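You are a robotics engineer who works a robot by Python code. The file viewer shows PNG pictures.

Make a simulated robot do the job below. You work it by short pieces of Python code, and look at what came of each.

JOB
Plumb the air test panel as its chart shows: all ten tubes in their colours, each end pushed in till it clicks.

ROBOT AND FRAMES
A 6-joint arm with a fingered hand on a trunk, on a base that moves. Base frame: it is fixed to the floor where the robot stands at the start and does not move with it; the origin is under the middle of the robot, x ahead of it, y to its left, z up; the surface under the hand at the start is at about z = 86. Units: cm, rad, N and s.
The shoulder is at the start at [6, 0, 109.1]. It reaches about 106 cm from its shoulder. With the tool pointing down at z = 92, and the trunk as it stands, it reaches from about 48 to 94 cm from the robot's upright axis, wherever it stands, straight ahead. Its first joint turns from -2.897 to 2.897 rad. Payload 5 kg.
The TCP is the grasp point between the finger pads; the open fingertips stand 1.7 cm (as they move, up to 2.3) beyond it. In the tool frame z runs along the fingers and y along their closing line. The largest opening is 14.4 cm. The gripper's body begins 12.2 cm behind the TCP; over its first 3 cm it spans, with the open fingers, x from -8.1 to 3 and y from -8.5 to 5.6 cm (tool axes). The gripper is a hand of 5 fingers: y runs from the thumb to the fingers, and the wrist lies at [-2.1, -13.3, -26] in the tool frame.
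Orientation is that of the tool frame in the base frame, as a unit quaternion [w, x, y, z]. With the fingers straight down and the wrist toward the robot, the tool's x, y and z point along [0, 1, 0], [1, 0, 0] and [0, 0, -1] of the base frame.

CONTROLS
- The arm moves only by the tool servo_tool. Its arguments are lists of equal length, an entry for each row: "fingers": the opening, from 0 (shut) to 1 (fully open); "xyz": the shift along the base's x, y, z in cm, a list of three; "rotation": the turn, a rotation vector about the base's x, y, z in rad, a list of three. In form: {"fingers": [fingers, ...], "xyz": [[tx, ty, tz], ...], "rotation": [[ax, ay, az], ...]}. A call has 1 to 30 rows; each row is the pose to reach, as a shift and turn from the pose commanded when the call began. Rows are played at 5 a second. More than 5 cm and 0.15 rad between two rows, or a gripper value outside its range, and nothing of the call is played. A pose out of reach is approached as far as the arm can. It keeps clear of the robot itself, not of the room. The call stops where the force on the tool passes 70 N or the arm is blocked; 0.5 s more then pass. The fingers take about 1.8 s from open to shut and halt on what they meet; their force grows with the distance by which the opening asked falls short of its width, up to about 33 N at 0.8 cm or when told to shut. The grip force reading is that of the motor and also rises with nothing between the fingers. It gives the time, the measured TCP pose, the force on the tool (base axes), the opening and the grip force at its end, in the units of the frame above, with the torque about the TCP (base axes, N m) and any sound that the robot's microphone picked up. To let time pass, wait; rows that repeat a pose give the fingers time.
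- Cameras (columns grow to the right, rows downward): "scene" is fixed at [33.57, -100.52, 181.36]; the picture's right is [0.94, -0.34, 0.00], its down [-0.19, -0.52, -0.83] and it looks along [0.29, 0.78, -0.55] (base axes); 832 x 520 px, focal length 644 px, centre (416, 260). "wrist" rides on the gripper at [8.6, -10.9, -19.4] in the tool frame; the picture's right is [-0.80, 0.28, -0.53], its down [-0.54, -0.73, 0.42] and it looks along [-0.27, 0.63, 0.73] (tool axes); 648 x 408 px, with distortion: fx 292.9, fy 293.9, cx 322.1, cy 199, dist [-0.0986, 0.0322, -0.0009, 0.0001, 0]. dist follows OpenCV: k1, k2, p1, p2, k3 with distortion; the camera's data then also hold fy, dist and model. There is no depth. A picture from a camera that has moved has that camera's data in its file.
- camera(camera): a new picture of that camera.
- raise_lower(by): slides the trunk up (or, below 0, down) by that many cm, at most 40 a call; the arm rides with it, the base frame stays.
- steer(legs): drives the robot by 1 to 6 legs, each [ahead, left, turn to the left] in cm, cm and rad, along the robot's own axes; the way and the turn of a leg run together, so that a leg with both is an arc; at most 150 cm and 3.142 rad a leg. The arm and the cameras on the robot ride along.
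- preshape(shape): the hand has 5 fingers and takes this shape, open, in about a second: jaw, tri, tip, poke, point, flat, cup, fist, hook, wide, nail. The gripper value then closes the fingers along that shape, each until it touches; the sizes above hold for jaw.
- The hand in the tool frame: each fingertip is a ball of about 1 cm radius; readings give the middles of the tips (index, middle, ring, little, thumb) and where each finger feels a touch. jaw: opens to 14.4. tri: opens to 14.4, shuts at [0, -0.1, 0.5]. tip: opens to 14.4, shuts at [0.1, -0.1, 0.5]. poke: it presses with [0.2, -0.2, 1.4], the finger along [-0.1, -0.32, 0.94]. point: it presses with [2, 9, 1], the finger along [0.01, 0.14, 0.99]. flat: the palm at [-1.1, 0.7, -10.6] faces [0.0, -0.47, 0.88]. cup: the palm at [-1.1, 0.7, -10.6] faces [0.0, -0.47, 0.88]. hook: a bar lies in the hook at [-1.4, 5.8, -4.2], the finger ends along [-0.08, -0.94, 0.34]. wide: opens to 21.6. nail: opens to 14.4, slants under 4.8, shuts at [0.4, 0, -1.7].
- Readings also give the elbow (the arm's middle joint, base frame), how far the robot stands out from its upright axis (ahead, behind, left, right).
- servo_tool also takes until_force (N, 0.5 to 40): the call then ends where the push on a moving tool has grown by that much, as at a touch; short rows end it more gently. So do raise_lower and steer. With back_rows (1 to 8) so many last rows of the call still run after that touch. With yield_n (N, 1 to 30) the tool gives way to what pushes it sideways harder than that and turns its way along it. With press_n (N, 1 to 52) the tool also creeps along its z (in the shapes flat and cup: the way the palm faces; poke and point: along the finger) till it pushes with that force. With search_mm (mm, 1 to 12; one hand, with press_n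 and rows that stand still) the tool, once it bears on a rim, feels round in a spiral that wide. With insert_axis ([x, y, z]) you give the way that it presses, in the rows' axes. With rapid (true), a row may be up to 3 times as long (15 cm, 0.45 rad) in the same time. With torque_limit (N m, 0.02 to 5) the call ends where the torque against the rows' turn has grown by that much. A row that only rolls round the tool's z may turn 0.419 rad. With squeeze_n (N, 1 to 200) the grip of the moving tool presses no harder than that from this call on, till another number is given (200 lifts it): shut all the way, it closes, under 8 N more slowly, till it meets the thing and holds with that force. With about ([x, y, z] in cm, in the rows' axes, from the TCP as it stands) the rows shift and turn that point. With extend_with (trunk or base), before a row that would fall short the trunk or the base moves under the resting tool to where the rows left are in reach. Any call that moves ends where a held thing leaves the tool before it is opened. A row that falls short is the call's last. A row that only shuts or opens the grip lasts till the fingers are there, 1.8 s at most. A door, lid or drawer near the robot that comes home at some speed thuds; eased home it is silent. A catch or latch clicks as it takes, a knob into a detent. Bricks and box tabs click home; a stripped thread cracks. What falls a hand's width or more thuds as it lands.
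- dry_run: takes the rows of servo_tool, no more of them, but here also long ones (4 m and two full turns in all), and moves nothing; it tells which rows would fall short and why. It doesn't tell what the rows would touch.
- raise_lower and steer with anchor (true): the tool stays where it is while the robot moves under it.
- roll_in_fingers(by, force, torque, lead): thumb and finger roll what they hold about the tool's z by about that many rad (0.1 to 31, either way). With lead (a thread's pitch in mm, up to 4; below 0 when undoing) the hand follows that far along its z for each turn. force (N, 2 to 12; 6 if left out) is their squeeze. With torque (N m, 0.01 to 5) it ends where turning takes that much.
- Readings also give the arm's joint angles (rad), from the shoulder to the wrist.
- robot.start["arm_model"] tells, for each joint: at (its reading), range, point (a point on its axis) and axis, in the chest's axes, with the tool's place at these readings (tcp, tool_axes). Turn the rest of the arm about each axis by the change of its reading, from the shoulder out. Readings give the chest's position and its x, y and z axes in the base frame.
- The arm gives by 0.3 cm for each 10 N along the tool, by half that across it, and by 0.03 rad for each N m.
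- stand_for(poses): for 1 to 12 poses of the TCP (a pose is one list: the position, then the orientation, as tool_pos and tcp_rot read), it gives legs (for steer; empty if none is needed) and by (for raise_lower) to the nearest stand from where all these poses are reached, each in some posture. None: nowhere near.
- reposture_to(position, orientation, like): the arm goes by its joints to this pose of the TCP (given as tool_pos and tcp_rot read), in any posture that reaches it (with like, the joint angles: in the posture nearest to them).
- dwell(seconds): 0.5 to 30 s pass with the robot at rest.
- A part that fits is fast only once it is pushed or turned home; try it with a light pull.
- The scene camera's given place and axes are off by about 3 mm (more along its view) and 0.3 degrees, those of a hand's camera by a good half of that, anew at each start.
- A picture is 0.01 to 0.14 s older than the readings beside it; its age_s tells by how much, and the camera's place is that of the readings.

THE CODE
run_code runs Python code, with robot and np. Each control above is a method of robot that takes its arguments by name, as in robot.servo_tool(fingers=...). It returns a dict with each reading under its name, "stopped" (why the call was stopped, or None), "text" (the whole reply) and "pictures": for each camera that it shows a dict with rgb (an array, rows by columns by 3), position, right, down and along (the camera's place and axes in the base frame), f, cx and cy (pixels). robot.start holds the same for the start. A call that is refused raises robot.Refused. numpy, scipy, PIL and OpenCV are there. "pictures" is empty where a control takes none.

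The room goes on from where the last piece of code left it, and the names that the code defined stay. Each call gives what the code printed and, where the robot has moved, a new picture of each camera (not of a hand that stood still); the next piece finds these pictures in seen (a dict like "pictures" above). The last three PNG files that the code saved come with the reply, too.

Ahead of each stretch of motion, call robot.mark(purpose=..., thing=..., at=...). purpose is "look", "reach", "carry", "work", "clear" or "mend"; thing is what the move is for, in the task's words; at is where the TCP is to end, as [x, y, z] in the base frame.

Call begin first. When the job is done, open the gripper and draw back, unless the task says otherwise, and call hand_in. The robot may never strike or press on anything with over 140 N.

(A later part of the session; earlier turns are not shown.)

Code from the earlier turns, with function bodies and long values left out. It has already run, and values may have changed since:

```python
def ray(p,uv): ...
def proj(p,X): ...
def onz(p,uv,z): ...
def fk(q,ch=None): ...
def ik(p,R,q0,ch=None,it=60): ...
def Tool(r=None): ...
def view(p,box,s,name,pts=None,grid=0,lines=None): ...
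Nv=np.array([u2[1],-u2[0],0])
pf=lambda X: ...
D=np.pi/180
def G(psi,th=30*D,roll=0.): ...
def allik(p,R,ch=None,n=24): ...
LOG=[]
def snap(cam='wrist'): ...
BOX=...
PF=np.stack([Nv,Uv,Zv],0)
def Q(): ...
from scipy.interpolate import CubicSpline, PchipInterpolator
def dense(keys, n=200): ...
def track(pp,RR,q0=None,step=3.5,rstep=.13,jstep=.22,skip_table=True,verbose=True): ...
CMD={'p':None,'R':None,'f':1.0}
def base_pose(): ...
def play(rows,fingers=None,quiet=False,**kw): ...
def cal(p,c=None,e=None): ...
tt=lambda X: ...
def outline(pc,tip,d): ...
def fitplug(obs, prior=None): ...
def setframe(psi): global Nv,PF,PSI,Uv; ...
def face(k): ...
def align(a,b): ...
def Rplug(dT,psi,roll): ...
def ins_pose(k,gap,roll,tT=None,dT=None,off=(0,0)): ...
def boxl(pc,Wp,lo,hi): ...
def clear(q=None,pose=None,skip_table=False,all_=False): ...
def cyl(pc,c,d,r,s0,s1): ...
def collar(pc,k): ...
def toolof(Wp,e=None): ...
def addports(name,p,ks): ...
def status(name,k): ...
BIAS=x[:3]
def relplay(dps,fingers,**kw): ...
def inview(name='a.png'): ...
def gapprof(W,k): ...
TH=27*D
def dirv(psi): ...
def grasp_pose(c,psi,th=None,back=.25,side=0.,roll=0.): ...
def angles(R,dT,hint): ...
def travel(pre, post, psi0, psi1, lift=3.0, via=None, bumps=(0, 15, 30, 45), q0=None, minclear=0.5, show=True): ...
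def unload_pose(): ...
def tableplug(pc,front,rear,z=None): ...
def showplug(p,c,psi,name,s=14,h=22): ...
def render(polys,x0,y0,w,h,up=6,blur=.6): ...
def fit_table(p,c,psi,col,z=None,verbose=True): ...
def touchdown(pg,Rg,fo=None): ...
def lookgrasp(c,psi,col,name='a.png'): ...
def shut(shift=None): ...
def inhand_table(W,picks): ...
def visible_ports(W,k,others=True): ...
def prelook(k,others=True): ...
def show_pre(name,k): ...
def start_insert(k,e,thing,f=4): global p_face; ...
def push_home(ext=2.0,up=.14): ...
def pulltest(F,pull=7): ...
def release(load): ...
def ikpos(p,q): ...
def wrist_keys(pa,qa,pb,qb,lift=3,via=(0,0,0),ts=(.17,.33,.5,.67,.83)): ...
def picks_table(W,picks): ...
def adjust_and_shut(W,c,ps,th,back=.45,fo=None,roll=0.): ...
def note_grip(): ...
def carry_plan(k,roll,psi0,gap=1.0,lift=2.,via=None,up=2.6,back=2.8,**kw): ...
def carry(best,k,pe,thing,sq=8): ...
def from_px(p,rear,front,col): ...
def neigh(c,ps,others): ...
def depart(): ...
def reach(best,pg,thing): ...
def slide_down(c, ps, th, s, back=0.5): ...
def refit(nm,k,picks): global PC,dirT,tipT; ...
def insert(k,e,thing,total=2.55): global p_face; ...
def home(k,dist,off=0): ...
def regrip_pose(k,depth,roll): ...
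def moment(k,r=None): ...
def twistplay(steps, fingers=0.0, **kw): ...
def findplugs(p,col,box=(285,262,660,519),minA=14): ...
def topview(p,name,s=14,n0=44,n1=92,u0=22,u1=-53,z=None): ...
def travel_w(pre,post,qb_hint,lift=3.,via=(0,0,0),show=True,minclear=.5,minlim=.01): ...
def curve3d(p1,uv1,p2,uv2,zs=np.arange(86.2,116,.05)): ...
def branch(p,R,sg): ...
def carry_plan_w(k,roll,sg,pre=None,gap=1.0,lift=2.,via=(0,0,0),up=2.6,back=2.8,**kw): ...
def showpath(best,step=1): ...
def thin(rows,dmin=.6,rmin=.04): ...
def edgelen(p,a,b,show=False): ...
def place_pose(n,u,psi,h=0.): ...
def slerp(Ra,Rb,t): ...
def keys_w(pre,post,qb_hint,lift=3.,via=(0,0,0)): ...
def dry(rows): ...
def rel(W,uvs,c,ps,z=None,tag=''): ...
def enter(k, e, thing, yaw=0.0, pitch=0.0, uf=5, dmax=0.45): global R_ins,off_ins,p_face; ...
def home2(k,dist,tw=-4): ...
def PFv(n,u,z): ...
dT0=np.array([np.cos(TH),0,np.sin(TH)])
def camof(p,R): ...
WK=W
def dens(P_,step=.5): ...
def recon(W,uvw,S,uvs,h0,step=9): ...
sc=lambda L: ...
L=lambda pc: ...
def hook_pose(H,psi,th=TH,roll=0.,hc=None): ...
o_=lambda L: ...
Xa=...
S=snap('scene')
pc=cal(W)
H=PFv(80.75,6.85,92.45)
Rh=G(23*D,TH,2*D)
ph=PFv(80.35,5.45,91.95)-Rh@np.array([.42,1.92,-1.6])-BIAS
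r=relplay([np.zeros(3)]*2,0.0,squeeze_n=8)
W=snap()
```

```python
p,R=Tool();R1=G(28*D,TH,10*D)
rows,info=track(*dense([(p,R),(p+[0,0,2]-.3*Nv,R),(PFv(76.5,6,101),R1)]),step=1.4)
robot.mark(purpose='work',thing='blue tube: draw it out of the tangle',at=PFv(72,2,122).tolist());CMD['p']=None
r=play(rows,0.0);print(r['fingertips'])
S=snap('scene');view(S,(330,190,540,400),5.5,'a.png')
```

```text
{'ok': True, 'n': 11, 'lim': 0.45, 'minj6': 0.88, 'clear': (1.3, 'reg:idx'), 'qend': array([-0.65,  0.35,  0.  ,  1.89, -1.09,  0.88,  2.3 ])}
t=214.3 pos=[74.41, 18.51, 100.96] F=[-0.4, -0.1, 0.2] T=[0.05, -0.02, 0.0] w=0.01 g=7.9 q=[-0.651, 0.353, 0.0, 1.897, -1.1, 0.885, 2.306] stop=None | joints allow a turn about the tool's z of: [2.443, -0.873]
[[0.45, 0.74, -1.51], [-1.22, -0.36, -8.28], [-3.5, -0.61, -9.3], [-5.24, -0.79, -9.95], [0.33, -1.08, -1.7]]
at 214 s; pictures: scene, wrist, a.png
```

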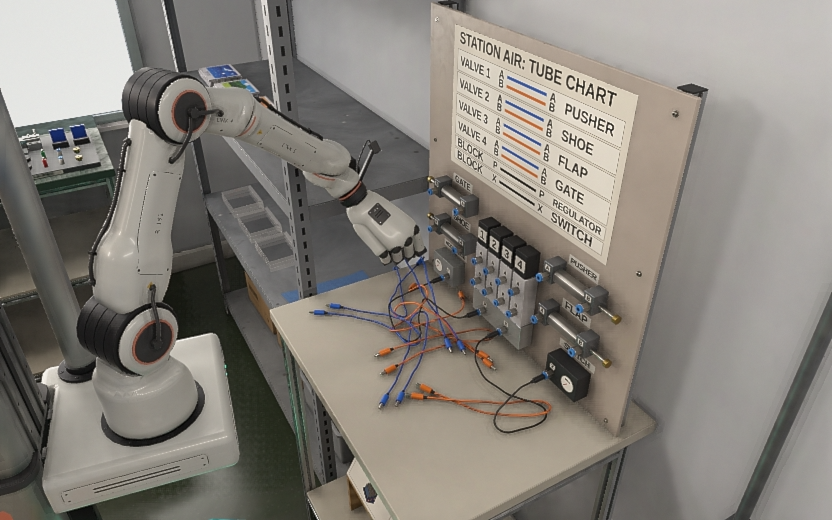

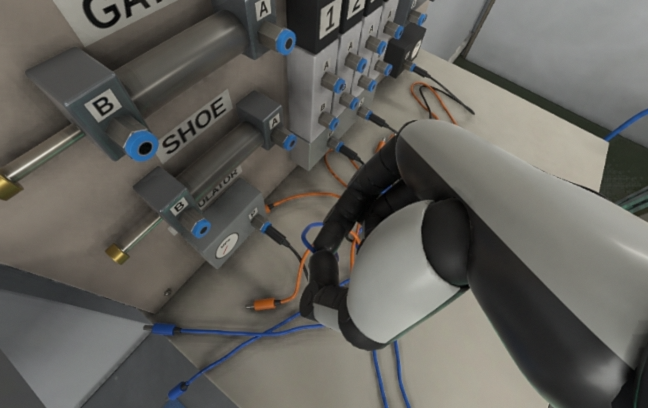

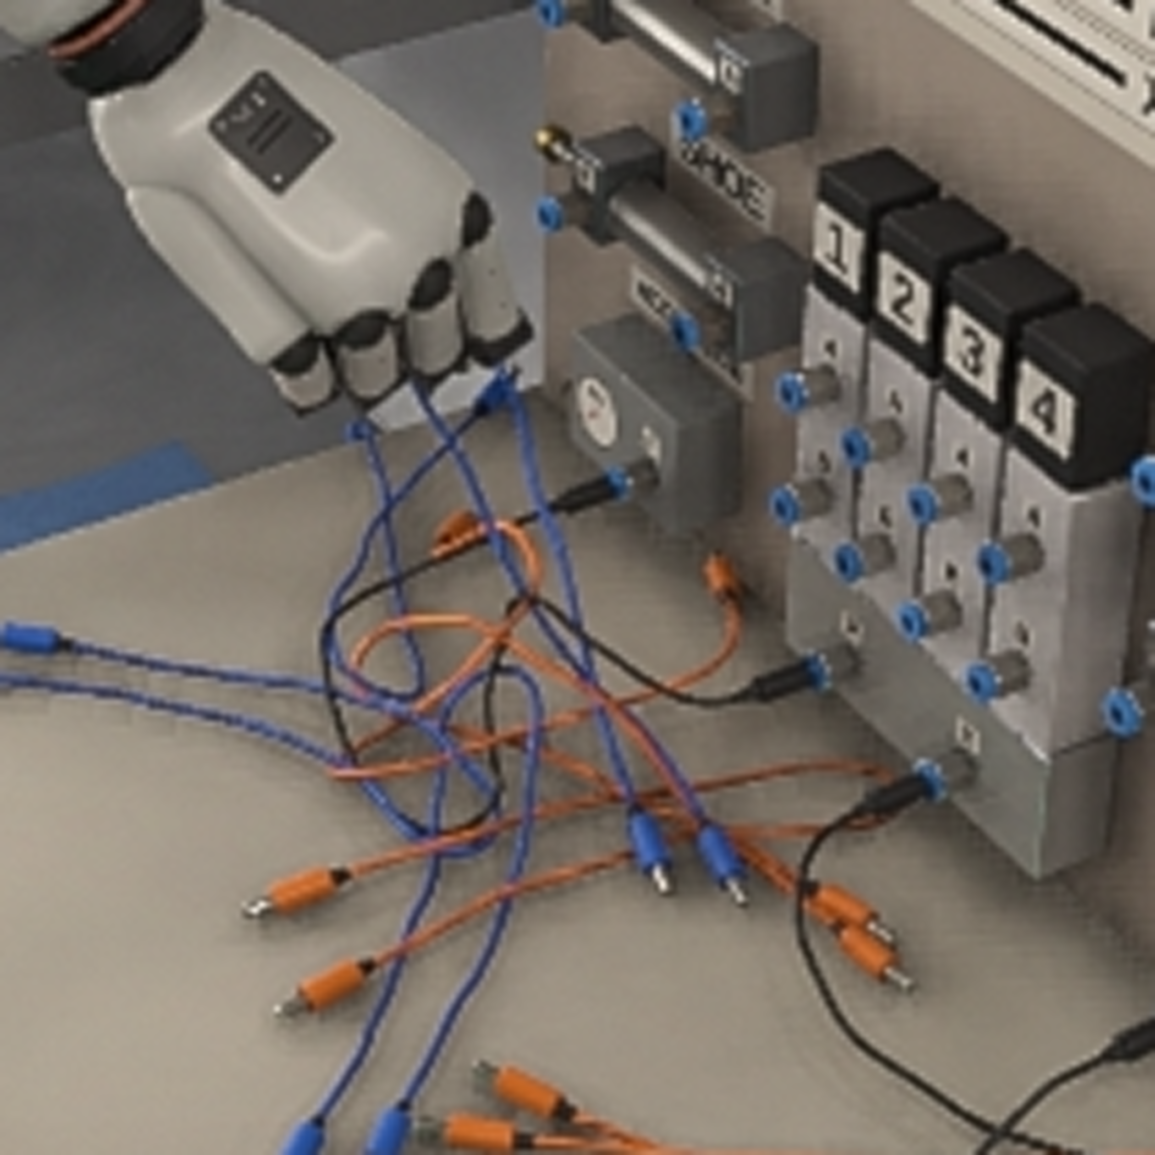

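```python
p,R=base_pose()
rows,info=track(*dense([(p,R),(PFv(74,7,113),G(30*D,TH,15*D))]),step=1.3)
r=play(rows,0.0);print(r['fingertips'])
S=snap('scene');view(S,(330,170,540,400),5.,'a.png')
```

```text
{'ok': True, 'n': 12, 'lim': 0.67, 'minj6': 0.88, 'clear': (6.6, 'post:wrist'), 'qend': array([-0.64,  0.14,  0.  ,  1.84, -0.87,  1.05,  1.93])}
t=217.5 pos=[71.81, 19.26, 112.99] F=[0.1, 0.3, 0.7] T=[-0.01, 0.0, -0.02] w=0.01 g=8.2 q=[-0.639, 0.134, 0.0, 1.843, -0.878, 1.047, 1.936] stop=None | joints allow a turn about the tool's z of: [2.618, -0.873]
[[0.45, 0.74, -1.51], [-1.22, -0.36, -8.28], [-3.5, -0.61, -9.3], [-5.24, -0.79, -9.95], [0.33, -1.08, -1.7]]
at 218 s; pictures: scene, wrist, a.png
```

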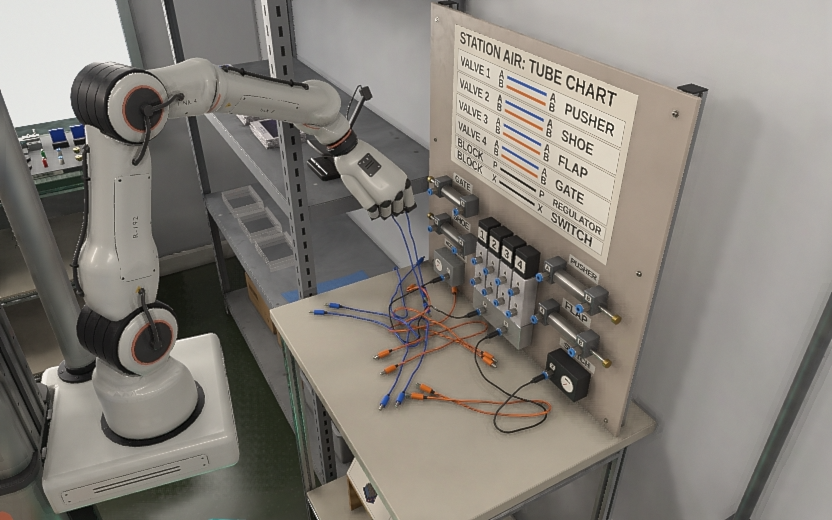

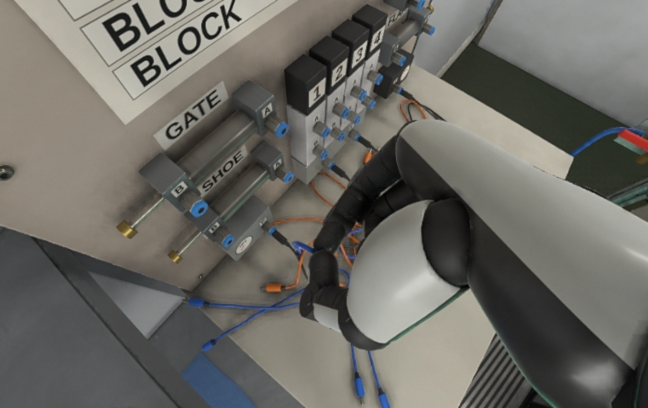

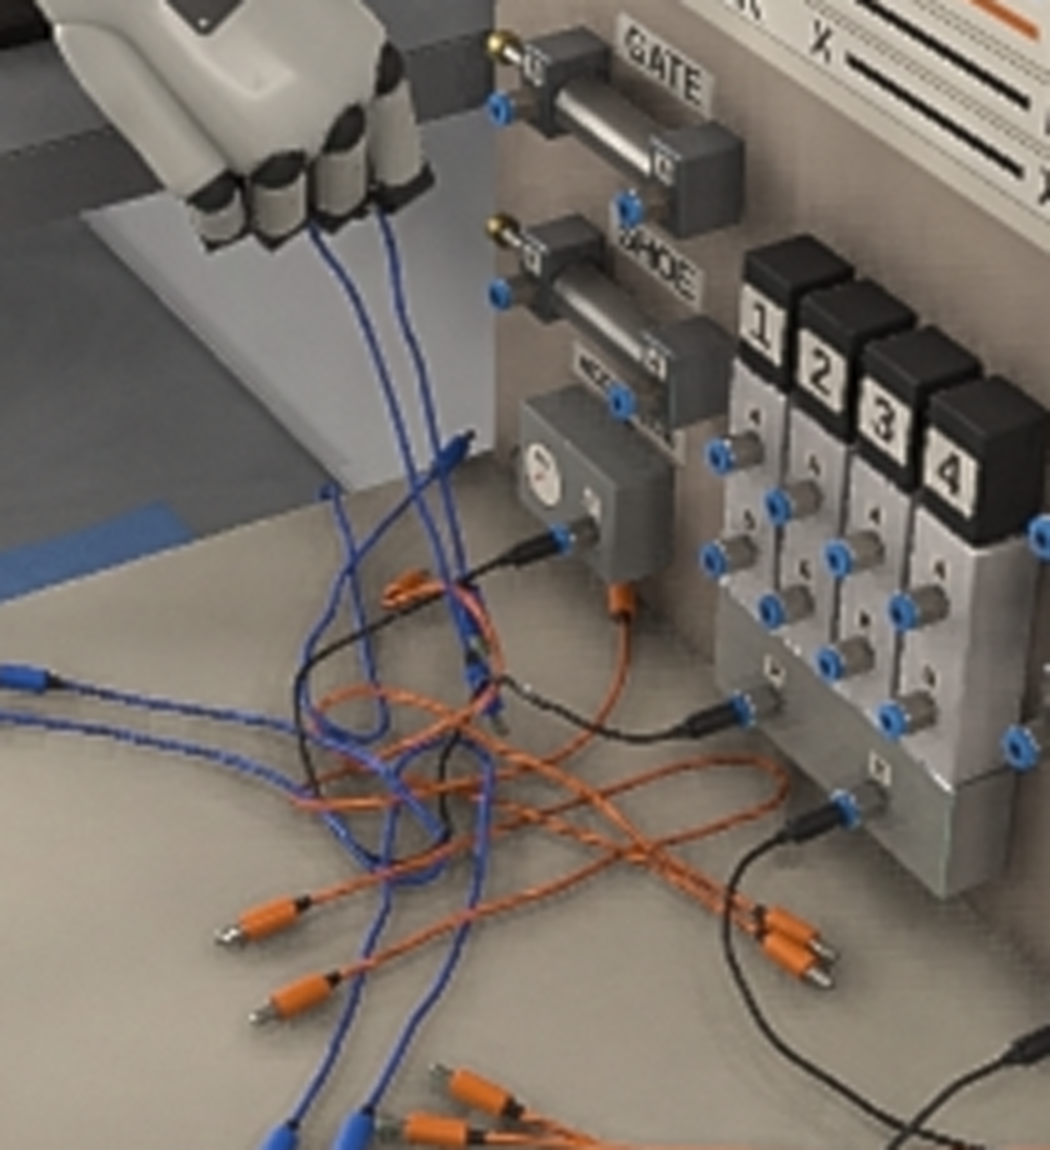

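```python
for ps_ in (40,60,80,100):
  for ro in (0,15):
    p_,R_=hook_pose(PFv(49,-44,88.5),ps_*D,TH,ro*D)
    print(ps_,ro,[(q.round(2),clear(q,skip_table=True)) for q in allik(p_,R_)])
p,R=base_pose();Re=G(60*D,TH,0)
keys=[(p,R),(PFv(72,6,121),G(30*D,TH,12*D)),(PFv(68,-4,124),G(30*D,TH,8*D)),(PFv(68,-30,123),G(25*D,TH,0)),(PFv(72,-44,118),G(25*D,TH,0)),(PFv(70,-45,113),G(28*D,TH,0)),(PFv(61,-45,104),G(40*D,TH,0)),(PFv(52,-44.5,94),G(52*D,TH,0)),(PFv(48.5,-44,87.3),Re)]
rows,info=track(*dense(keys,300),step=3.)
q=Q()
for p_,R_ in rows[::3]: q=ik(p_,R_,q)[0];print(pf(p_).round(0),q.round(2))
```

```text
40 0 [(array([ 0.9 ,  0.36,  0.  ,  2.52, -0.6 , -0.67,  1.13]), (2.8, 'table:thb2')), (array([ 0.9 ,  0.36,  0.  ,  2.52,  2.2 ,  0.67, -2.35]), (2.8, 'table:thb2'))]
40 15 [(array([ 0.9 ,  0.36,  0.  ,  2.37, -1.42, -0.44,  1.92]), (2.6, 'table:idx2')), (array([ 0.9 ,  0.36,  0.  ,  2.37,  1.5 ,  0.44, -1.45]), (2.6, 'table:idx2'))]
60 0 [(array([ 1.  ,  0.44,  0.  ,  2.36, -1.2 , -0.76,  1.39]), (2.7, 'table:lit')), (array([ 1.  ,  0.44,  0.  ,  2.36,  1.55,  0.76, -2.14]), (2.7, 'table:lit'))]
60 15 [(array([ 0.93,  0.44,  0.  ,  2.21, -1.79, -0.65,  2.06]), (1.9, 'table:lit')), (array([ 0.93,  0.44,  0.  ,  2.21,  1.02,  0.65, -1.42]), (1.9, 'table:lit'))]
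80 0 [(array([ 1.02,  0.53,  0.  ,  2.16, -1.59, -0.93,  1.58]), (2.8, 'table:lit')), (array([ 1.02,  0.53,  0.  ,  2.16,  1.06,  0.93, -2.05]), (2.8, 'table:lit'))]
80 15 [(array([ 0.92,  0.54,  0.  ,  2.04, -2.  , -0.87,  2.09]), (2.0, 'table:lit')), (array([ 0.93,  0.54,  0.  ,  2.04,  0.69,  0.87, -1.51]), (2.0, 'table:lit'))]
100 0 [(array([ 0.99,  0.64,  0.  ,  1.96, -1.83, -1.15,  1.69]), (2.7, 'table:lit')), (array([ 0.99,  0.64,  0.  ,  1.96,  0.68,  1.15, -2.08]), (2.7, 'table:lit'))]
100 15 [(array([ 0.88,  0.63,  0.  ,  1.88, -2.13, -1.08,  2.06]), (1.8, 'table:lit')), (array([ 0.88,  0.63,  0.  ,  1.88,  0.43,  1.08, -1.66]), (1.8, 'table:lit'))]
{'ok': True, 'n': 41, 'lim': 0.17, 'minj6': 0.2, 'clear': (3.1, 'table:lit'), 'qend': array([ 1.02,  0.43,  0.  ,  2.37,  1.53,  0.77, -2.14])}
[ 74.   7. 114.] [-0.64  0.12  0.    1.83 -0.88  1.09  1.9 ]
[ 71.   5. 122.] [-0.66 -0.    0.    1.79 -0.95  1.27  1.76]
[ 68.  -3. 124.] [-0.54 -0.18  0.    1.93 -0.95  1.24  1.66]
[ 67. -12. 124.] [-0.37 -0.27  0.    2.03 -0.94  1.14  1.57]
[ 67. -21. 124.] [-0.18 -0.29  0.    2.07 -0.92  1.    1.5 ]
[ 68. -29. 123.] [ 0.04 -0.24  0.    2.06 -0.81  0.84  1.37]
[ 70. -38. 122.] [ 0.23 -0.11  0.    1.97 -0.64  0.68  1.19]
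[ 72. -44. 117.] [ 0.36  0.05  0.    1.91 -0.51  0.51  1.09]
[ 68. -45. 110.] [ 0.47  0.05  0.    2.09 -0.12  0.25  0.71]
[ 65. -45. 108.] [0.54 0.04 0.   2.18 0.46 0.2  0.07]
[ 62. -45. 105.] [ 0.6   0.04  0.    2.24  1.    0.22 -0.58]
[ 59. -45. 102.] [ 0.71  0.07  0.    2.32  1.43  0.35 -1.22]
[ 53. -45.  95.] [ 0.88  0.19  0.    2.4   1.57  0.58 -1.75]
[ 49. -44.  88.] [ 1.    0.4   0.    2.38  1.54  0.75 -2.1 ]
at 218 s; pictures: none, as the robot has not moved
```

```python
def keys_path(pts,qa,qb):
    pts=np.array(pts);s=np.r_[0,np.cumsum(np.linalg.norm(np.diff(pts,axis=0),axis=1))];f=PchipInterpolator(s,pts);out=[];q=qa.copy()
    n=max(6,int(s[-1]/4))
    for t in np.linspace(0,1,n+1)[1:-1]:
        p=f(t*s[-1]);q=q.copy();q[4:]=qa[4:]+(qb[4:]-qa[4:])*t;q=ikpos(p,q);out.append((p,fk(q)[1]))
    return out
Re=G(50*D,TH,0);pend=PFv(48.5,-44,87.3)
pre=[(p,R),(PFv(72,6,121),G(30*D,TH,12*D)),(PFv(68,-4,124),G(28*D,TH,8*D)),(PFv(68,-30,123),G(22*D,TH,0)),(PFv(72,-44,118),G(20*D,TH,0))]
q=Q()
for p_,R_ in pre: q=ik(p_,R_,q)[0]
qb=[x for x in allik(pend,Re) if x[5]<0][0]
mid=keys_path([pre[-1][0],PFv(70,-45,113),PFv(61,-45,104),PFv(52,-44.5,94),pend],q,qb)
rowsA,info=track(*dense(pre,200),step=3.);rowsB,infoB=track(*dense([pre[-1]]+mid+[(pend,Re)],240),q0=q,step=2.6)
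rowsB=thin(rowsB,.8,.05)
for p_,R_ in rowsB: q=ik(p_,R_,q)[0];print(pf(p_).round(0),q.round(2),(R_@dT0).round(2))
robot.mark(purpose='carry',thing='blue tube, to a free place on the table',at=pend.tolist())
r=play(rowsA[:6],0.0);S=snap('scene');view(S,(330,150,540,400),4.5,'a.png');print(r['fingertips'])
```

```text
{'ok': True, 'n': 23, 'lim': 0.5, 'minj6': 0.61, 'clear': (7.9, 'post:wrist'), 'qend': array([ 0.31,  0.04,  0.  ,  1.89, -0.69,  0.61,  1.3 ])}
{'ok': True, 'n': 18, 'lim': 0.08, 'minj6': 0.0, 'clear': (3.5, 'table:thb2'), 'qend': array([ 0.98,  0.38,  0.  ,  2.46, -0.95, -0.7 ,  1.28])}
[ 72. -44. 117.] [ 0.32  0.05  0.    1.92 -0.7   0.57  1.29] [ 0.93  0.36 -0.01]
[ 71. -45. 115.] [ 0.34  0.05  0.    1.97 -0.72  0.49  1.29] [ 0.91  0.4  -0.04]
[ 70. -45. 112.] [ 0.36  0.05  0.    2.03 -0.73  0.4   1.29] [ 0.89  0.44 -0.06]
[ 68. -45. 110.] [ 0.39  0.05  0.    2.09 -0.75  0.31  1.29] [ 0.87  0.48 -0.08]
[ 66. -45. 109.] [ 0.42  0.03  0.    2.15 -0.77  0.23  1.29] [ 0.85  0.52 -0.1 ]
[ 64. -45. 107.] [ 0.45  0.02  0.    2.22 -0.78  0.15  1.29] [ 0.83  0.55 -0.11]
[ 63. -45. 106.] [ 0.49  0.01  0.    2.27 -0.78  0.07  1.27] [ 0.81  0.58 -0.12]
[ 61. -45. 104.] [ 0.53  0.    0.    2.32 -0.89  0.    1.37] [ 0.79  0.6  -0.13]
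[ 60. -45. 103.] [ 0.55  0.01  0.    2.34 -0.82 -0.04  1.29] [ 0.78  0.61 -0.13]
[ 58. -45. 101.] [ 0.6   0.02  0.    2.39 -0.83 -0.12  1.29] [ 0.76  0.64 -0.13]
[ 57. -45. 100.] [ 0.65  0.03  0.    2.42 -0.85 -0.21  1.29] [ 0.74  0.66 -0.13]
[ 55. -45.  98.] [ 0.7   0.06  0.    2.45 -0.87 -0.29  1.28] [ 0.72  0.68 -0.13]
[ 53. -45.  96.] [ 0.75  0.1   0.    2.47 -0.88 -0.37  1.28] [ 0.7   0.7  -0.12]
[ 52. -44.  94.] [ 0.81  0.15  0.    2.49 -0.9  -0.45  1.28] [ 0.69  0.72 -0.1 ]
[ 51. -44.  92.] [ 0.87  0.21  0.    2.49 -0.92 -0.54  1.28] [ 0.67  0.74 -0.07]
[ 50. -44.  90.] [ 0.92  0.29  0.    2.48 -0.93 -0.62  1.28] [ 0.66  0.75 -0.04]
[ 49. -44.  88.] [ 0.96  0.35  0.    2.46 -0.94 -0.68  1.28] [ 0.65  0.76 -0.01]
[ 49. -44.  87.] [ 0.98  0.38  0.    2.46 -0.95 -0.7   1.28] [0.64 0.77 0.  ]
t=219.4 pos=[67.88, 11.37, 123.63] F=[0.2, -0.3, -1.1] T=[-0.01, 0.04, 0.02] w=0.01 g=8.2 q=[-0.607, -0.119, 0.0, 1.883, -0.981, 1.281, 1.726] stop=None | joints allow a turn about the tool's z of: [2.618, -1.047]
[[0.45, 0.74, -1.51], [-1.22, -0.36, -8.28], [-3.5, -0.61, -9.3], [-5.24, -0.79, -9.95], [0.33, -1.08, -1.7]]
at 220 s; pictures: scene, wrist, a.png
```

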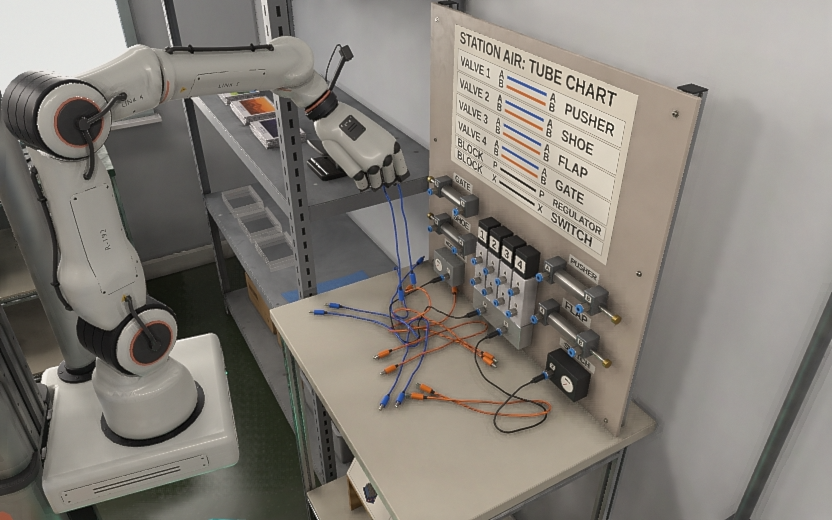

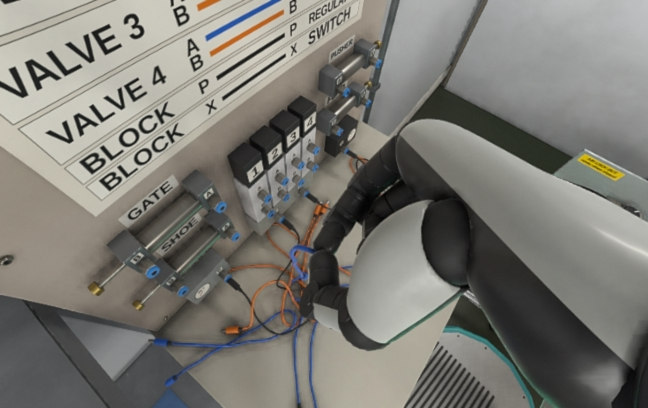

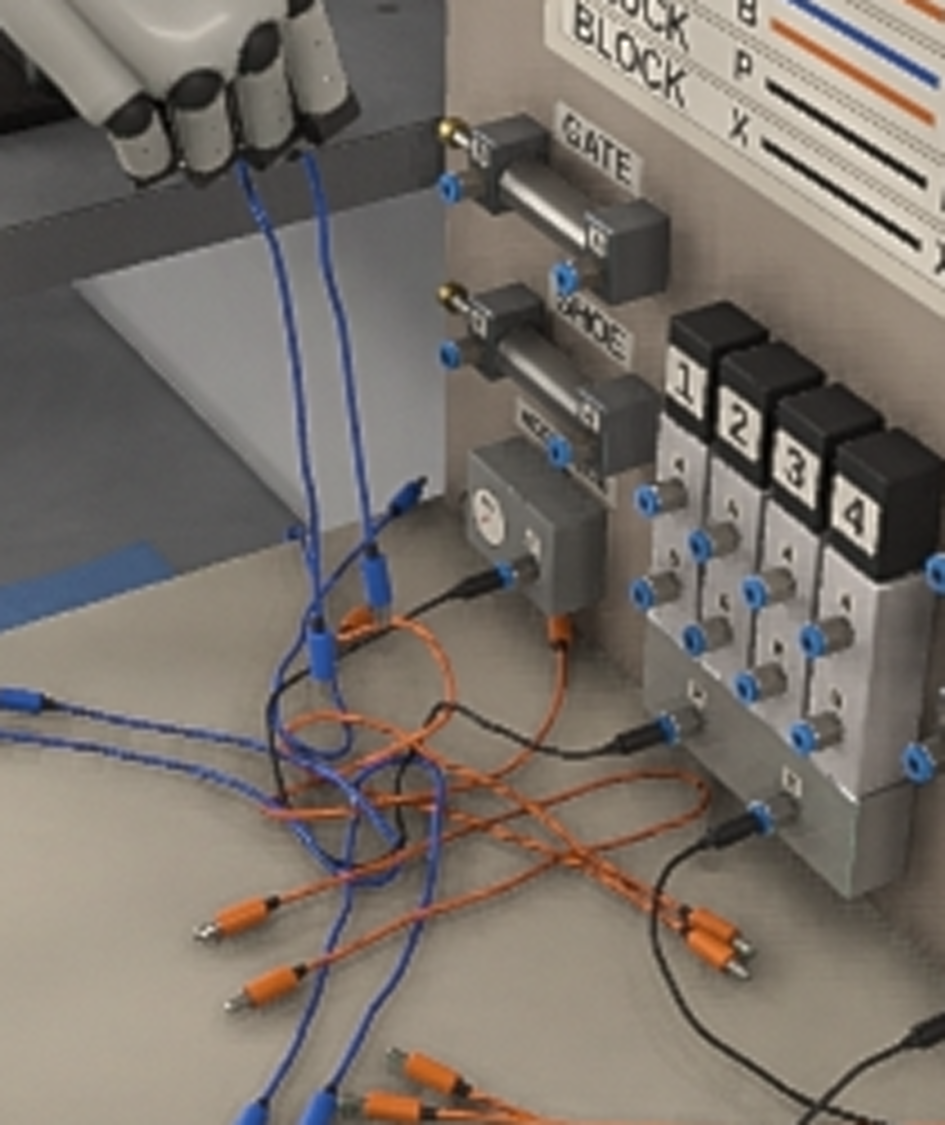

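```python
W=seen['wrist'];pc=cal(W)
for uv in [(600,167),(585,150),(556,180),(630,210)]:
    print(uv,[pf(onz(pc,uv,z)).round(0) for z in (110,86,50,0)])
view(W,(430,90,648,260),5,'a.png',None,20)
# other hand pictures that look toward that side
X=onz(pc,(600,167),70);ims=[]
for i,(k_,p_) in enumerate(LOG):
    if k_!='wrist':continue
    c_=cal(p_);z=(X-c_['position'])@c_['along'];u=proj(c_,X)
    if z>10 and 20<u[0]<630 and 10<u[1]<130: ims.append((i,u.round(0),pf(c_['position']).round(0)))
print(ims)
```

```text
(600, 167) [array([ 41., -48., 110.]), array([ 25., -84.,  86.]), array([   1., -139.,   50.]), array([ -32., -214.,    0.])]
(585, 150) [array([ 45., -51., 110.]), array([ 31., -88.,  86.]), array([  10., -145.,   50.]), array([ -19., -224.,    0.])]
(556, 180) [array([ 48., -39., 110.]), array([ 36., -70.,  86.]), array([  18., -115.,   50.]), array([  -6., -179.,    0.])]
(630, 210) [array([ 36., -42., 110.]), array([ 16., -74.,  86.]), array([ -14., -122.,   50.]), array([ -56., -189.,    0.])]
[(61, array([591.,  73.]), array([ 81.,  -6., 120.])), (62, array([595.,  75.]), array([ 82.,  -6., 120.])), (63, array([595.,  75.]), array([ 82.,  -6., 120.])), (64, array([593.,  75.]), array([ 82.,  -6., 121.]))]
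at 220 s; pictures: a.png
```

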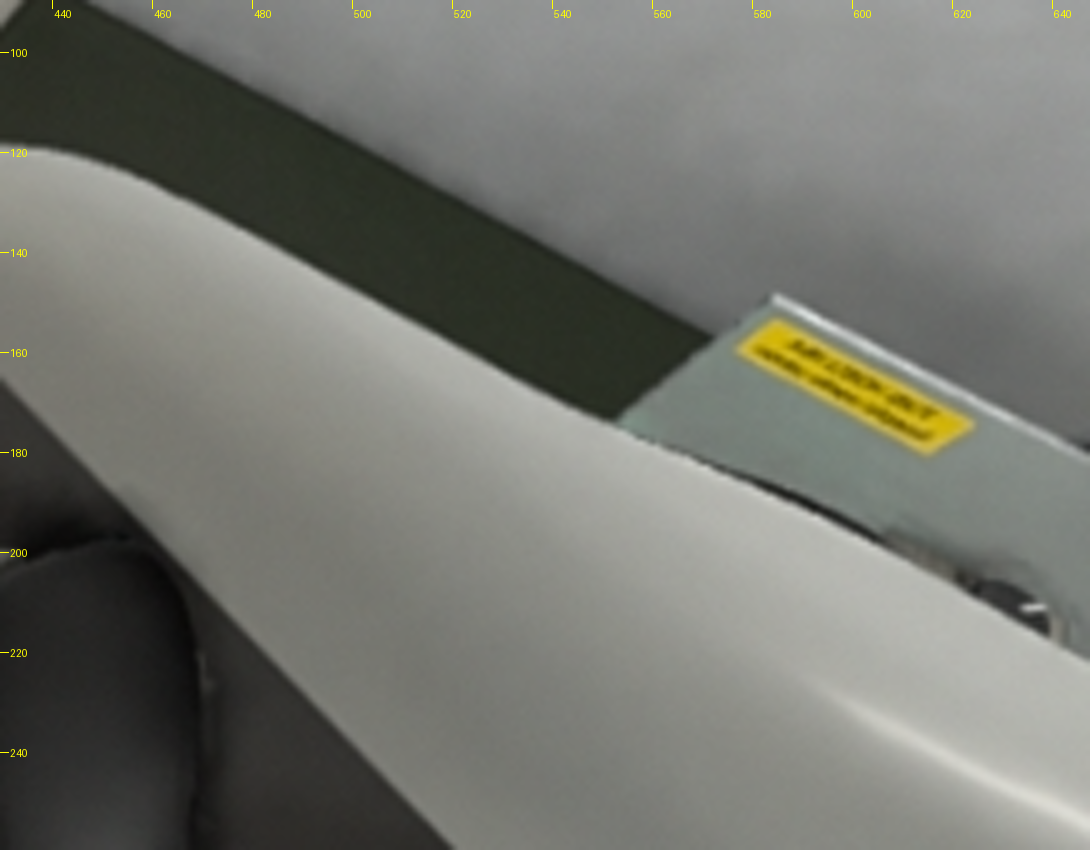

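```python
for i in range(len(LOG)-16,len(LOG)): print(i,LOG[i][0],pf(cal(LOG[i][1])['position']).round(0))
iw=[i for i,(k_,p_) in enumerate(LOG) if k_=='wrist']
A=LOG[61][1]
view(A,(480,0,648,200),5,'a.png',None,20)
view(WK,(480,0,648,200),5,'b.png',None,20)
```

```text
71 wrist [ 82.   9. 125.]
72 wrist [ 82.   9. 125.]
73 wrist [ 83.  10. 125.]
74 scene [  17. -105.  181.]
75 wrist [ 83.  10. 125.]
76 wrist [ 61.  -3. 120.]
77 scene [  17. -105.  181.]
78 wrist [ 78.  16. 115.]
79 wrist [ 78.  16. 112.]
80 wrist [ 78.  16. 115.]
81 scene [  17. -105.  181.]
82 wrist [ 77.  17. 112.]
83 wrist [ 77.  17. 112.]
84 scene [  17. -105.  181.]
85 scene [  17. -105.  181.]
86 scene [  17. -105.  181.]
at 220 s; pictures: a.png, b.png
```

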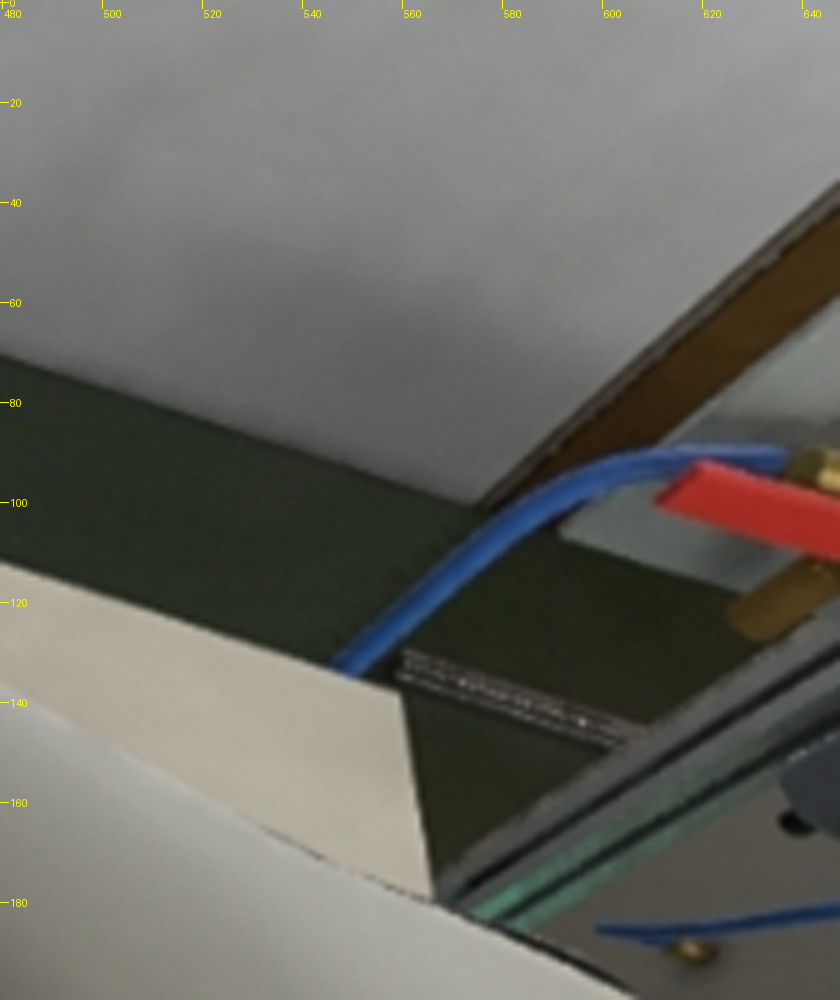

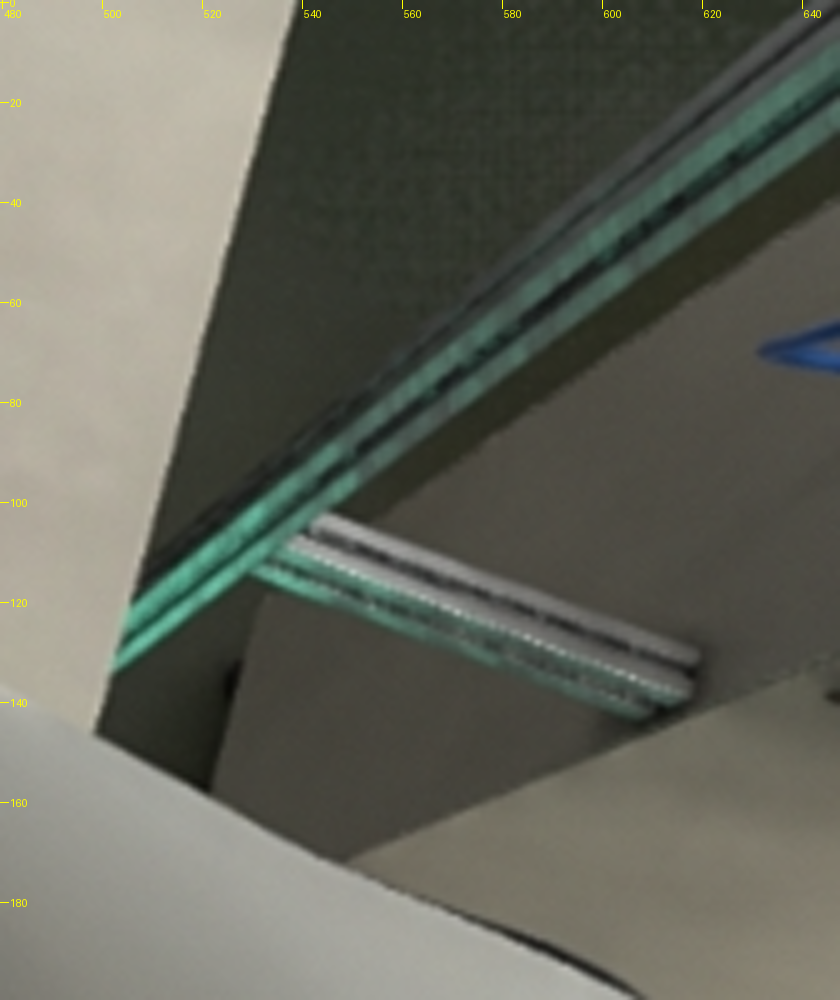

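```python
def planx(obs):
    A_=[];b_=[]
    for p_,uv in obs:
        o,v=ray(cal(p_),uv);o=PF@o;v=PF@v;nn=np.array([-v[1],v[0]]);nn/=np.linalg.norm(nn);A_.append(nn);b_.append(nn@o[:2])
    x=np.linalg.lstsq(np.array(A_),np.array(b_),rcond=None)[0];print(x.round(1),(np.array(A_)@x-b_).round(1))
    for p_,uv in obs:
        o,v=ray(cal(p_),uv);o=PF@o;v=PF@v;t=(x-o[:2])@v[:2]/(v[:2]@v[:2]);print('   z',round(o[2]+t*v[2],1))
planx([(WK,(600,48)),(WK,(520,116)),(A,(640,143)),(A,(578,178))])
planx([(W,(585,149)),(W,(553,174)),(A,(592,106)),(A,(646,60))])
```

```text
[ 25.4 -62.1] [-0.5  0.5  0.3 -0.3]
   z 70.4
   z 42.8
   z 82.9
   z 68.6
[ 41.5 -59.5] [ 0.  -0.   0.1 -0.1]
   z 104.5
   z 95.1
   z 88.7
   z 98.0
at 220 s; pictures: none, as the robot has not moved
```

```python
BOX['lockout']=((-10,-80,0),(44,-51,105.5))
p,R=base_pose();Re=G(48*D,TH,0);pend=PFv(50.5,-37.5,87.3)
pre=[(p,R),(PFv(67,-12,124),G(26*D,TH,6*D)),(PFv(68,-31,123),G(22*D,TH,0)),(PFv(73,-44,118),G(20*D,TH,0))]
q=Q()
for p_,R_ in pre: q=ik(p_,R_,q)[0]
qb=[x for x in allik(pend,Re) if x[5]<0][0];print(qb)
mid=keys_path([pre[-1][0],PFv(71.5,-45,113),PFv(63,-42.5,104),PFv(54,-39,94),pend],q,qb)
rowsA,info=track(*dense(pre,200),step=3.);rowsB,infoB=track(*dense([pre[-1]]+mid+[(pend,Re)],240),q0=q,step=2.6)
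rowsB=thin(rowsB,.8,.05)
print(min(clear(pose=x,skip_table=True) for x in rowsB),clear(pose=rowsB[-1],all_=True))
if infoB['lim']>.005 and infoB['clear'][0]>2:
    r=play(rowsA[:-1]+rowsB,0.0);print(r['fingertips'])
    topview(snap('scene'),'a.png',s=14)
```

```text
Traceback (most recent call last):
  File "code143", line 6, in <module>
    qb=[x for x in allik(pend,Re) if x[5]<0][0];print(qb)
       ~~~~~~~~~~~~~~~~~~~~~~~~~~~~~~~~~~~~~^^^
IndexError: list index out of range
at 220 s; pictures: none, as the robot has not moved
```

```python
for n_,u_ in ((52,-39),(54,-39),(54,-41)):
  for ps_ in (30,45,60):
    for ro in (0,10):
        p_,R_=PFv(n_,u_,87.5),G(ps_*D,TH,ro*D)
        print(n_,u_,ps_,ro,[(q.round(2),clear(q,skip_table=True,all_=True)[:2]) for q in allik(p_,R_,n=10) if q[5]<0])
```

```text
52 -39 30 0 []
52 -39 30 10 [(array([ 0.67,  0.26,  0.  ,  2.55, -0.43, -0.38,  1.23]), [(2.4, 'lockout:kn4'), (2.7, 'table:lit')])]
52 -39 45 0 []
52 -39 45 10 [(array([ 0.76,  0.31,  0.  ,  2.47, -1.04, -0.46,  1.56]), [(1.4, 'lockout:kn4'), (2.5, 'table:lit')])]
52 -39 60 0 [(array([ 0.86,  0.37,  0.  ,  2.46, -1.01, -0.72,  1.31]), [(2.1, 'lockout:palm2'), (3.0, 'table:thb2')])]
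52 -39 60 10 [(array([ 0.82,  0.37,  0.  ,  2.35, -1.45, -0.59,  1.76]), [(1.2, 'lockout:palm2'), (2.5, 'table:lit')])]
54 -39 30 0 []
54 -39 30 10 [(array([ 0.62,  0.28,  0.  ,  2.51, -0.38, -0.35,  1.21]), [(2.5, 'table:lit'), (2.8, 'lockout:kn4')])]
54 -39 45 0 [(array([ 0.71,  0.33,  0.  ,  2.54, -0.49, -0.64,  1.1 ]), [(3.0, 'lockout:kn4'), (3.0, 'table:thb2')])]
54 -39 45 10 [(array([ 0.72,  0.33,  0.  ,  2.43, -1.02, -0.43,  1.57]), [(2.5, 'table:lit'), (3.0, 'lockout:kn4')])]
54 -39 60 0 [(array([ 0.81,  0.39,  0.  ,  2.42, -0.98, -0.69,  1.32]), [(2.4, 'lockout:palm2'), (3.0, 'table:thb2')])]
54 -39 60 10 [(array([ 0.78,  0.39,  0.  ,  2.32, -1.44, -0.57,  1.79]), [(2.1, 'lockout:palm2'), (2.5, 'table:lit')])]
54 -41 30 0 []
54 -41 30 10 [(array([ 0.66,  0.31,  0.  ,  2.47, -0.49, -0.34,  1.28]), [(1.1, 'lockout:kn4'), (2.5, 'table:lit')])]
54 -41 45 0 [(array([ 0.75,  0.36,  0.  ,  2.49, -0.57, -0.62,  1.14]), [(2.0, 'lockout:kn4'), (3.0, 'table:thb2')])]
54 -41 45 10 [(array([ 0.75,  0.35,  0.  ,  2.38, -1.11, -0.44,  1.64]), [(1.3, 'lockout:palm2'), (2.5, 'table:lit')])]
54 -41 60 0 [(array([ 0.84,  0.41,  0.  ,  2.38, -1.05, -0.69,  1.36]), [(0.6, 'lockout:palm2'), (3.0, 'table:thb2')])]
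54 -41 60 10 [(array([ 0.81,  0.42,  0.  ,  2.27, -1.51, -0.58,  1.84]), [(0.5, 'lockout:carp'), (2.5, 'table:lit')])]
at 220 s; pictures: none, as the robot has not moved
```

```python
Re=G(50*D,TH,4*D);pend=PFv(54.5,-37.5,87.)
pre=[(p,R),(PFv(67,-12,124),G(26*D,TH,6*D)),(PFv(68,-31,123),G(22*D,TH,0)),(PFv(74,-44,118),G(20*D,TH,0))]
q=Q()
for p_,R_ in pre: q=ik(p_,R_,q)[0]
qb=[x for x in allik(pend,Re) if x[5]<0][0];print(qb)
mid=keys_path([pre[-1][0],PFv(73.5,-45,113),PFv(66,-42.5,104),PFv(57.5,-39,94),pend],q,qb)
rowsA,info=track(*dense(pre,200),step=3.);rowsB,infoB=track(*dense([pre[-1]]+mid+[(pend,Re)],240),q0=q,step=2.6)
rowsB=thin(rowsB,.8,.05)
print(min(clear(pose=x,skip_table=True) for x in rowsB),clear(pose=rowsB[-1],all_=True))
if infoB['lim']>.005 and infoB['clear'][0]>2:
    r=play(rowsA[:-1]+rowsB,0.0);print(r['fingertips'])
    topview(snap('scene'),'a.png',s=14)
```

```text
[ 0.7   0.35  0.    2.48 -0.75 -0.57  1.27]
{'ok': True, 'n': 18, 'lim': 0.5, 'minj6': 0.63, 'clear': (12.5, 'parts:idx'), 'qend': array([ 0.28,  0.09,  0.  ,  1.84, -0.71,  0.63,  1.32])}
{'ok': True, 'n': 17, 'lim': 0.07, 'minj6': 0.0, 'clear': (2.4, 'table:lit'), 'qend': array([ 0.7 ,  0.35,  0.  ,  2.48, -0.75, -0.57,  1.27])}
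(2.4, 'table:lit') [(1.9, 'table:idx'), (4.6, 'lockout:kn4'), (25.5, 'sw:kn1'), (28.4, 'flapB:kn1')]
t=226.6 pos=[79.71, -30.52, 118.34] F=[0.1, 0.4, 0.3] T=[-0.04, 0.03, -0.02] w=0.01 g=7.8 q=[0.278, 0.063, 0.0, 1.866, -0.714, 0.623, 1.323] stop=None | joints allow a turn about the tool's z of: [3.142, -0.349]
t=230.6 pos=[59.76, -27.95, 87.05] F=[-0.1, 0.4, -0.7] T=[-0.02, -0.03, 0.02] w=0.01 g=8.1 q=[0.71, 0.347, 0.0, 2.489, -0.747, -0.578, 1.271] stop=None | joints allow a turn about the tool's z of: [0.524, -4.189]
[[0.45, 0.74, -1.51], [-1.22, -0.36, -8.28], [-3.5, -0.61, -9.3], [-5.24, -0.79, -9.95], [0.33, -1.08, -1.7]]
at 231 s; pictures: scene, wrist, a.png
```

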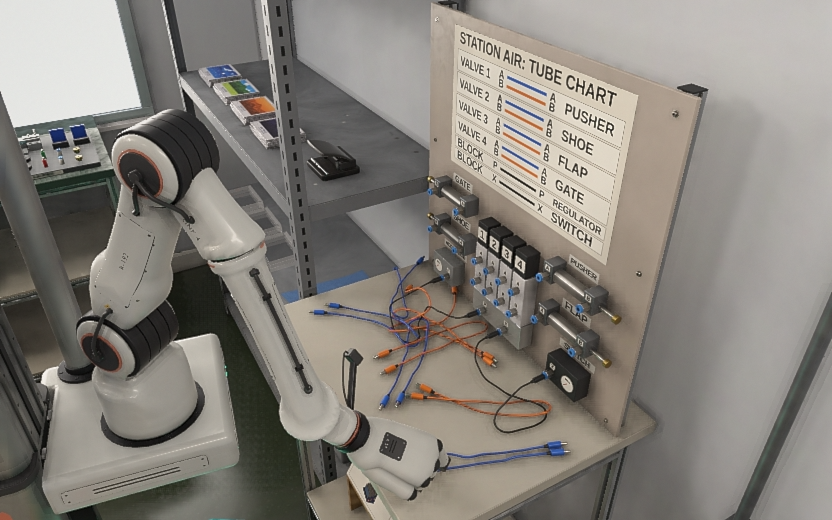

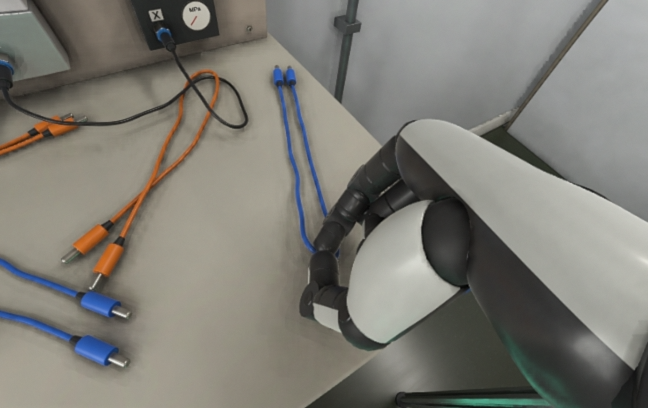

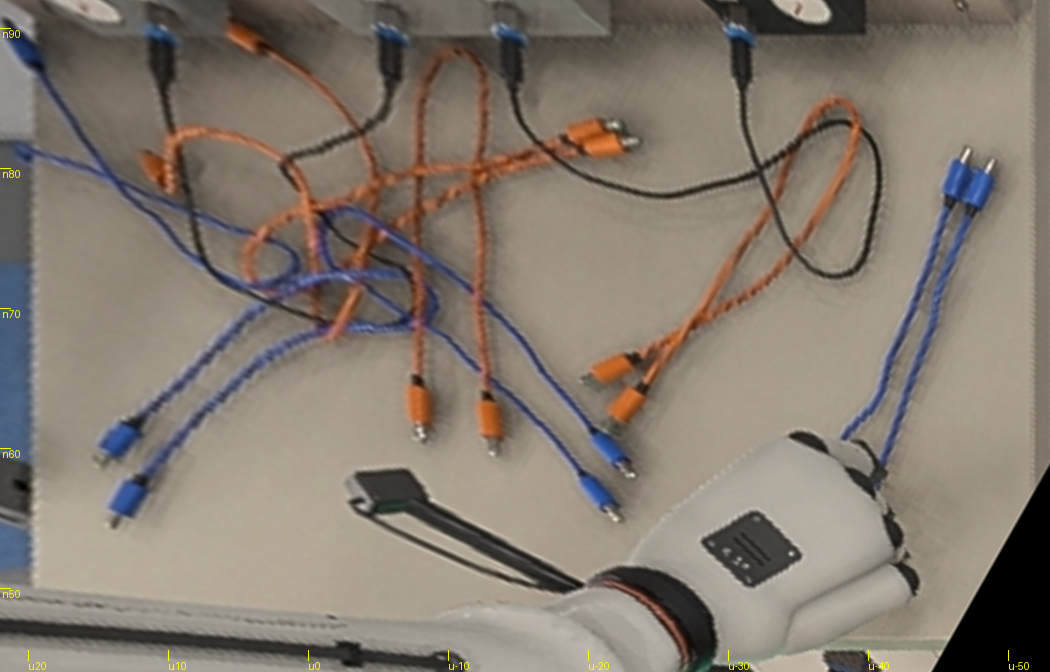

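```python
SK=snap('scene')
p,R=base_pose();y=R[:,1]
robot.mark(purpose='clear',thing='blue tube',at=(p+[0,0,5]).tolist())
r=play([(p-[0,0,.5],R),(p-[0,0,.7],R),(p-[0,0,.7]+.4*y,R)],[.1,.22,.24])
p,R=base_pose()
H=PFv(75,3,88.5);ph,Rh=hook_pose(H,22*D,TH,2*D);hov=ph-2.5*Nv+[0,0,5.5]
pre=[(p,R),(p+.8*y+[0,0,1.8],R),(p+1.*y+[0,0,5]+1*Nv,R)]
best=travel_w(pre,[(hov,Rh)],branch(hov,Rh,+1),lift=4,via=3*Nv);rows=thin(best[0],.8,.05)
robot.mark(purpose='reach',thing='loop of an orange tube, to draw it out of the tangle',at=ph.tolist())
r=play(rows,[.24]*3+[.2]*(len(rows)-3))
W=snap();W['tool']=toolof(W);view(W,(200,150,420,370),5,'a.png',None,10)
view(SK,(370,265,470,350),12,'b.png',None,10)
```

```text
t=231.6 pos=[60.19, -28.2, 86.32] F=[-0.3, 1.2, 0.2] T=[0.0, 0.0, 0.02] w=2.78 g=0.2 q=[0.709, 0.379, 0.0, 2.471, -0.726, -0.586, 1.253] stop=None | joints allow a turn about the tool's z of: [0.524, -4.189]
{'ok': True, 'n': 17, 'lim': 0.09, 'minj6': 0.0, 'clear': (1.6, 'table:lit'), 'qend': array([-0.72,  0.48,  0.  ,  2.01, -1.38,  0.97,  2.69])}
t=236.2 pos=[71.19, 14.88, 92.56] F=[0.6, -0.1, 0.1] T=[0.0, 0.02, 0.02] w=2.76 g=0.1 q=[-0.721, 0.482, 0.0, 2.016, -1.388, 0.965, 2.704] stop=None | joints allow a turn about the tool's z of: [2.094, -1.047]
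at 236 s; pictures: scene, wrist, a.png, b.png
```

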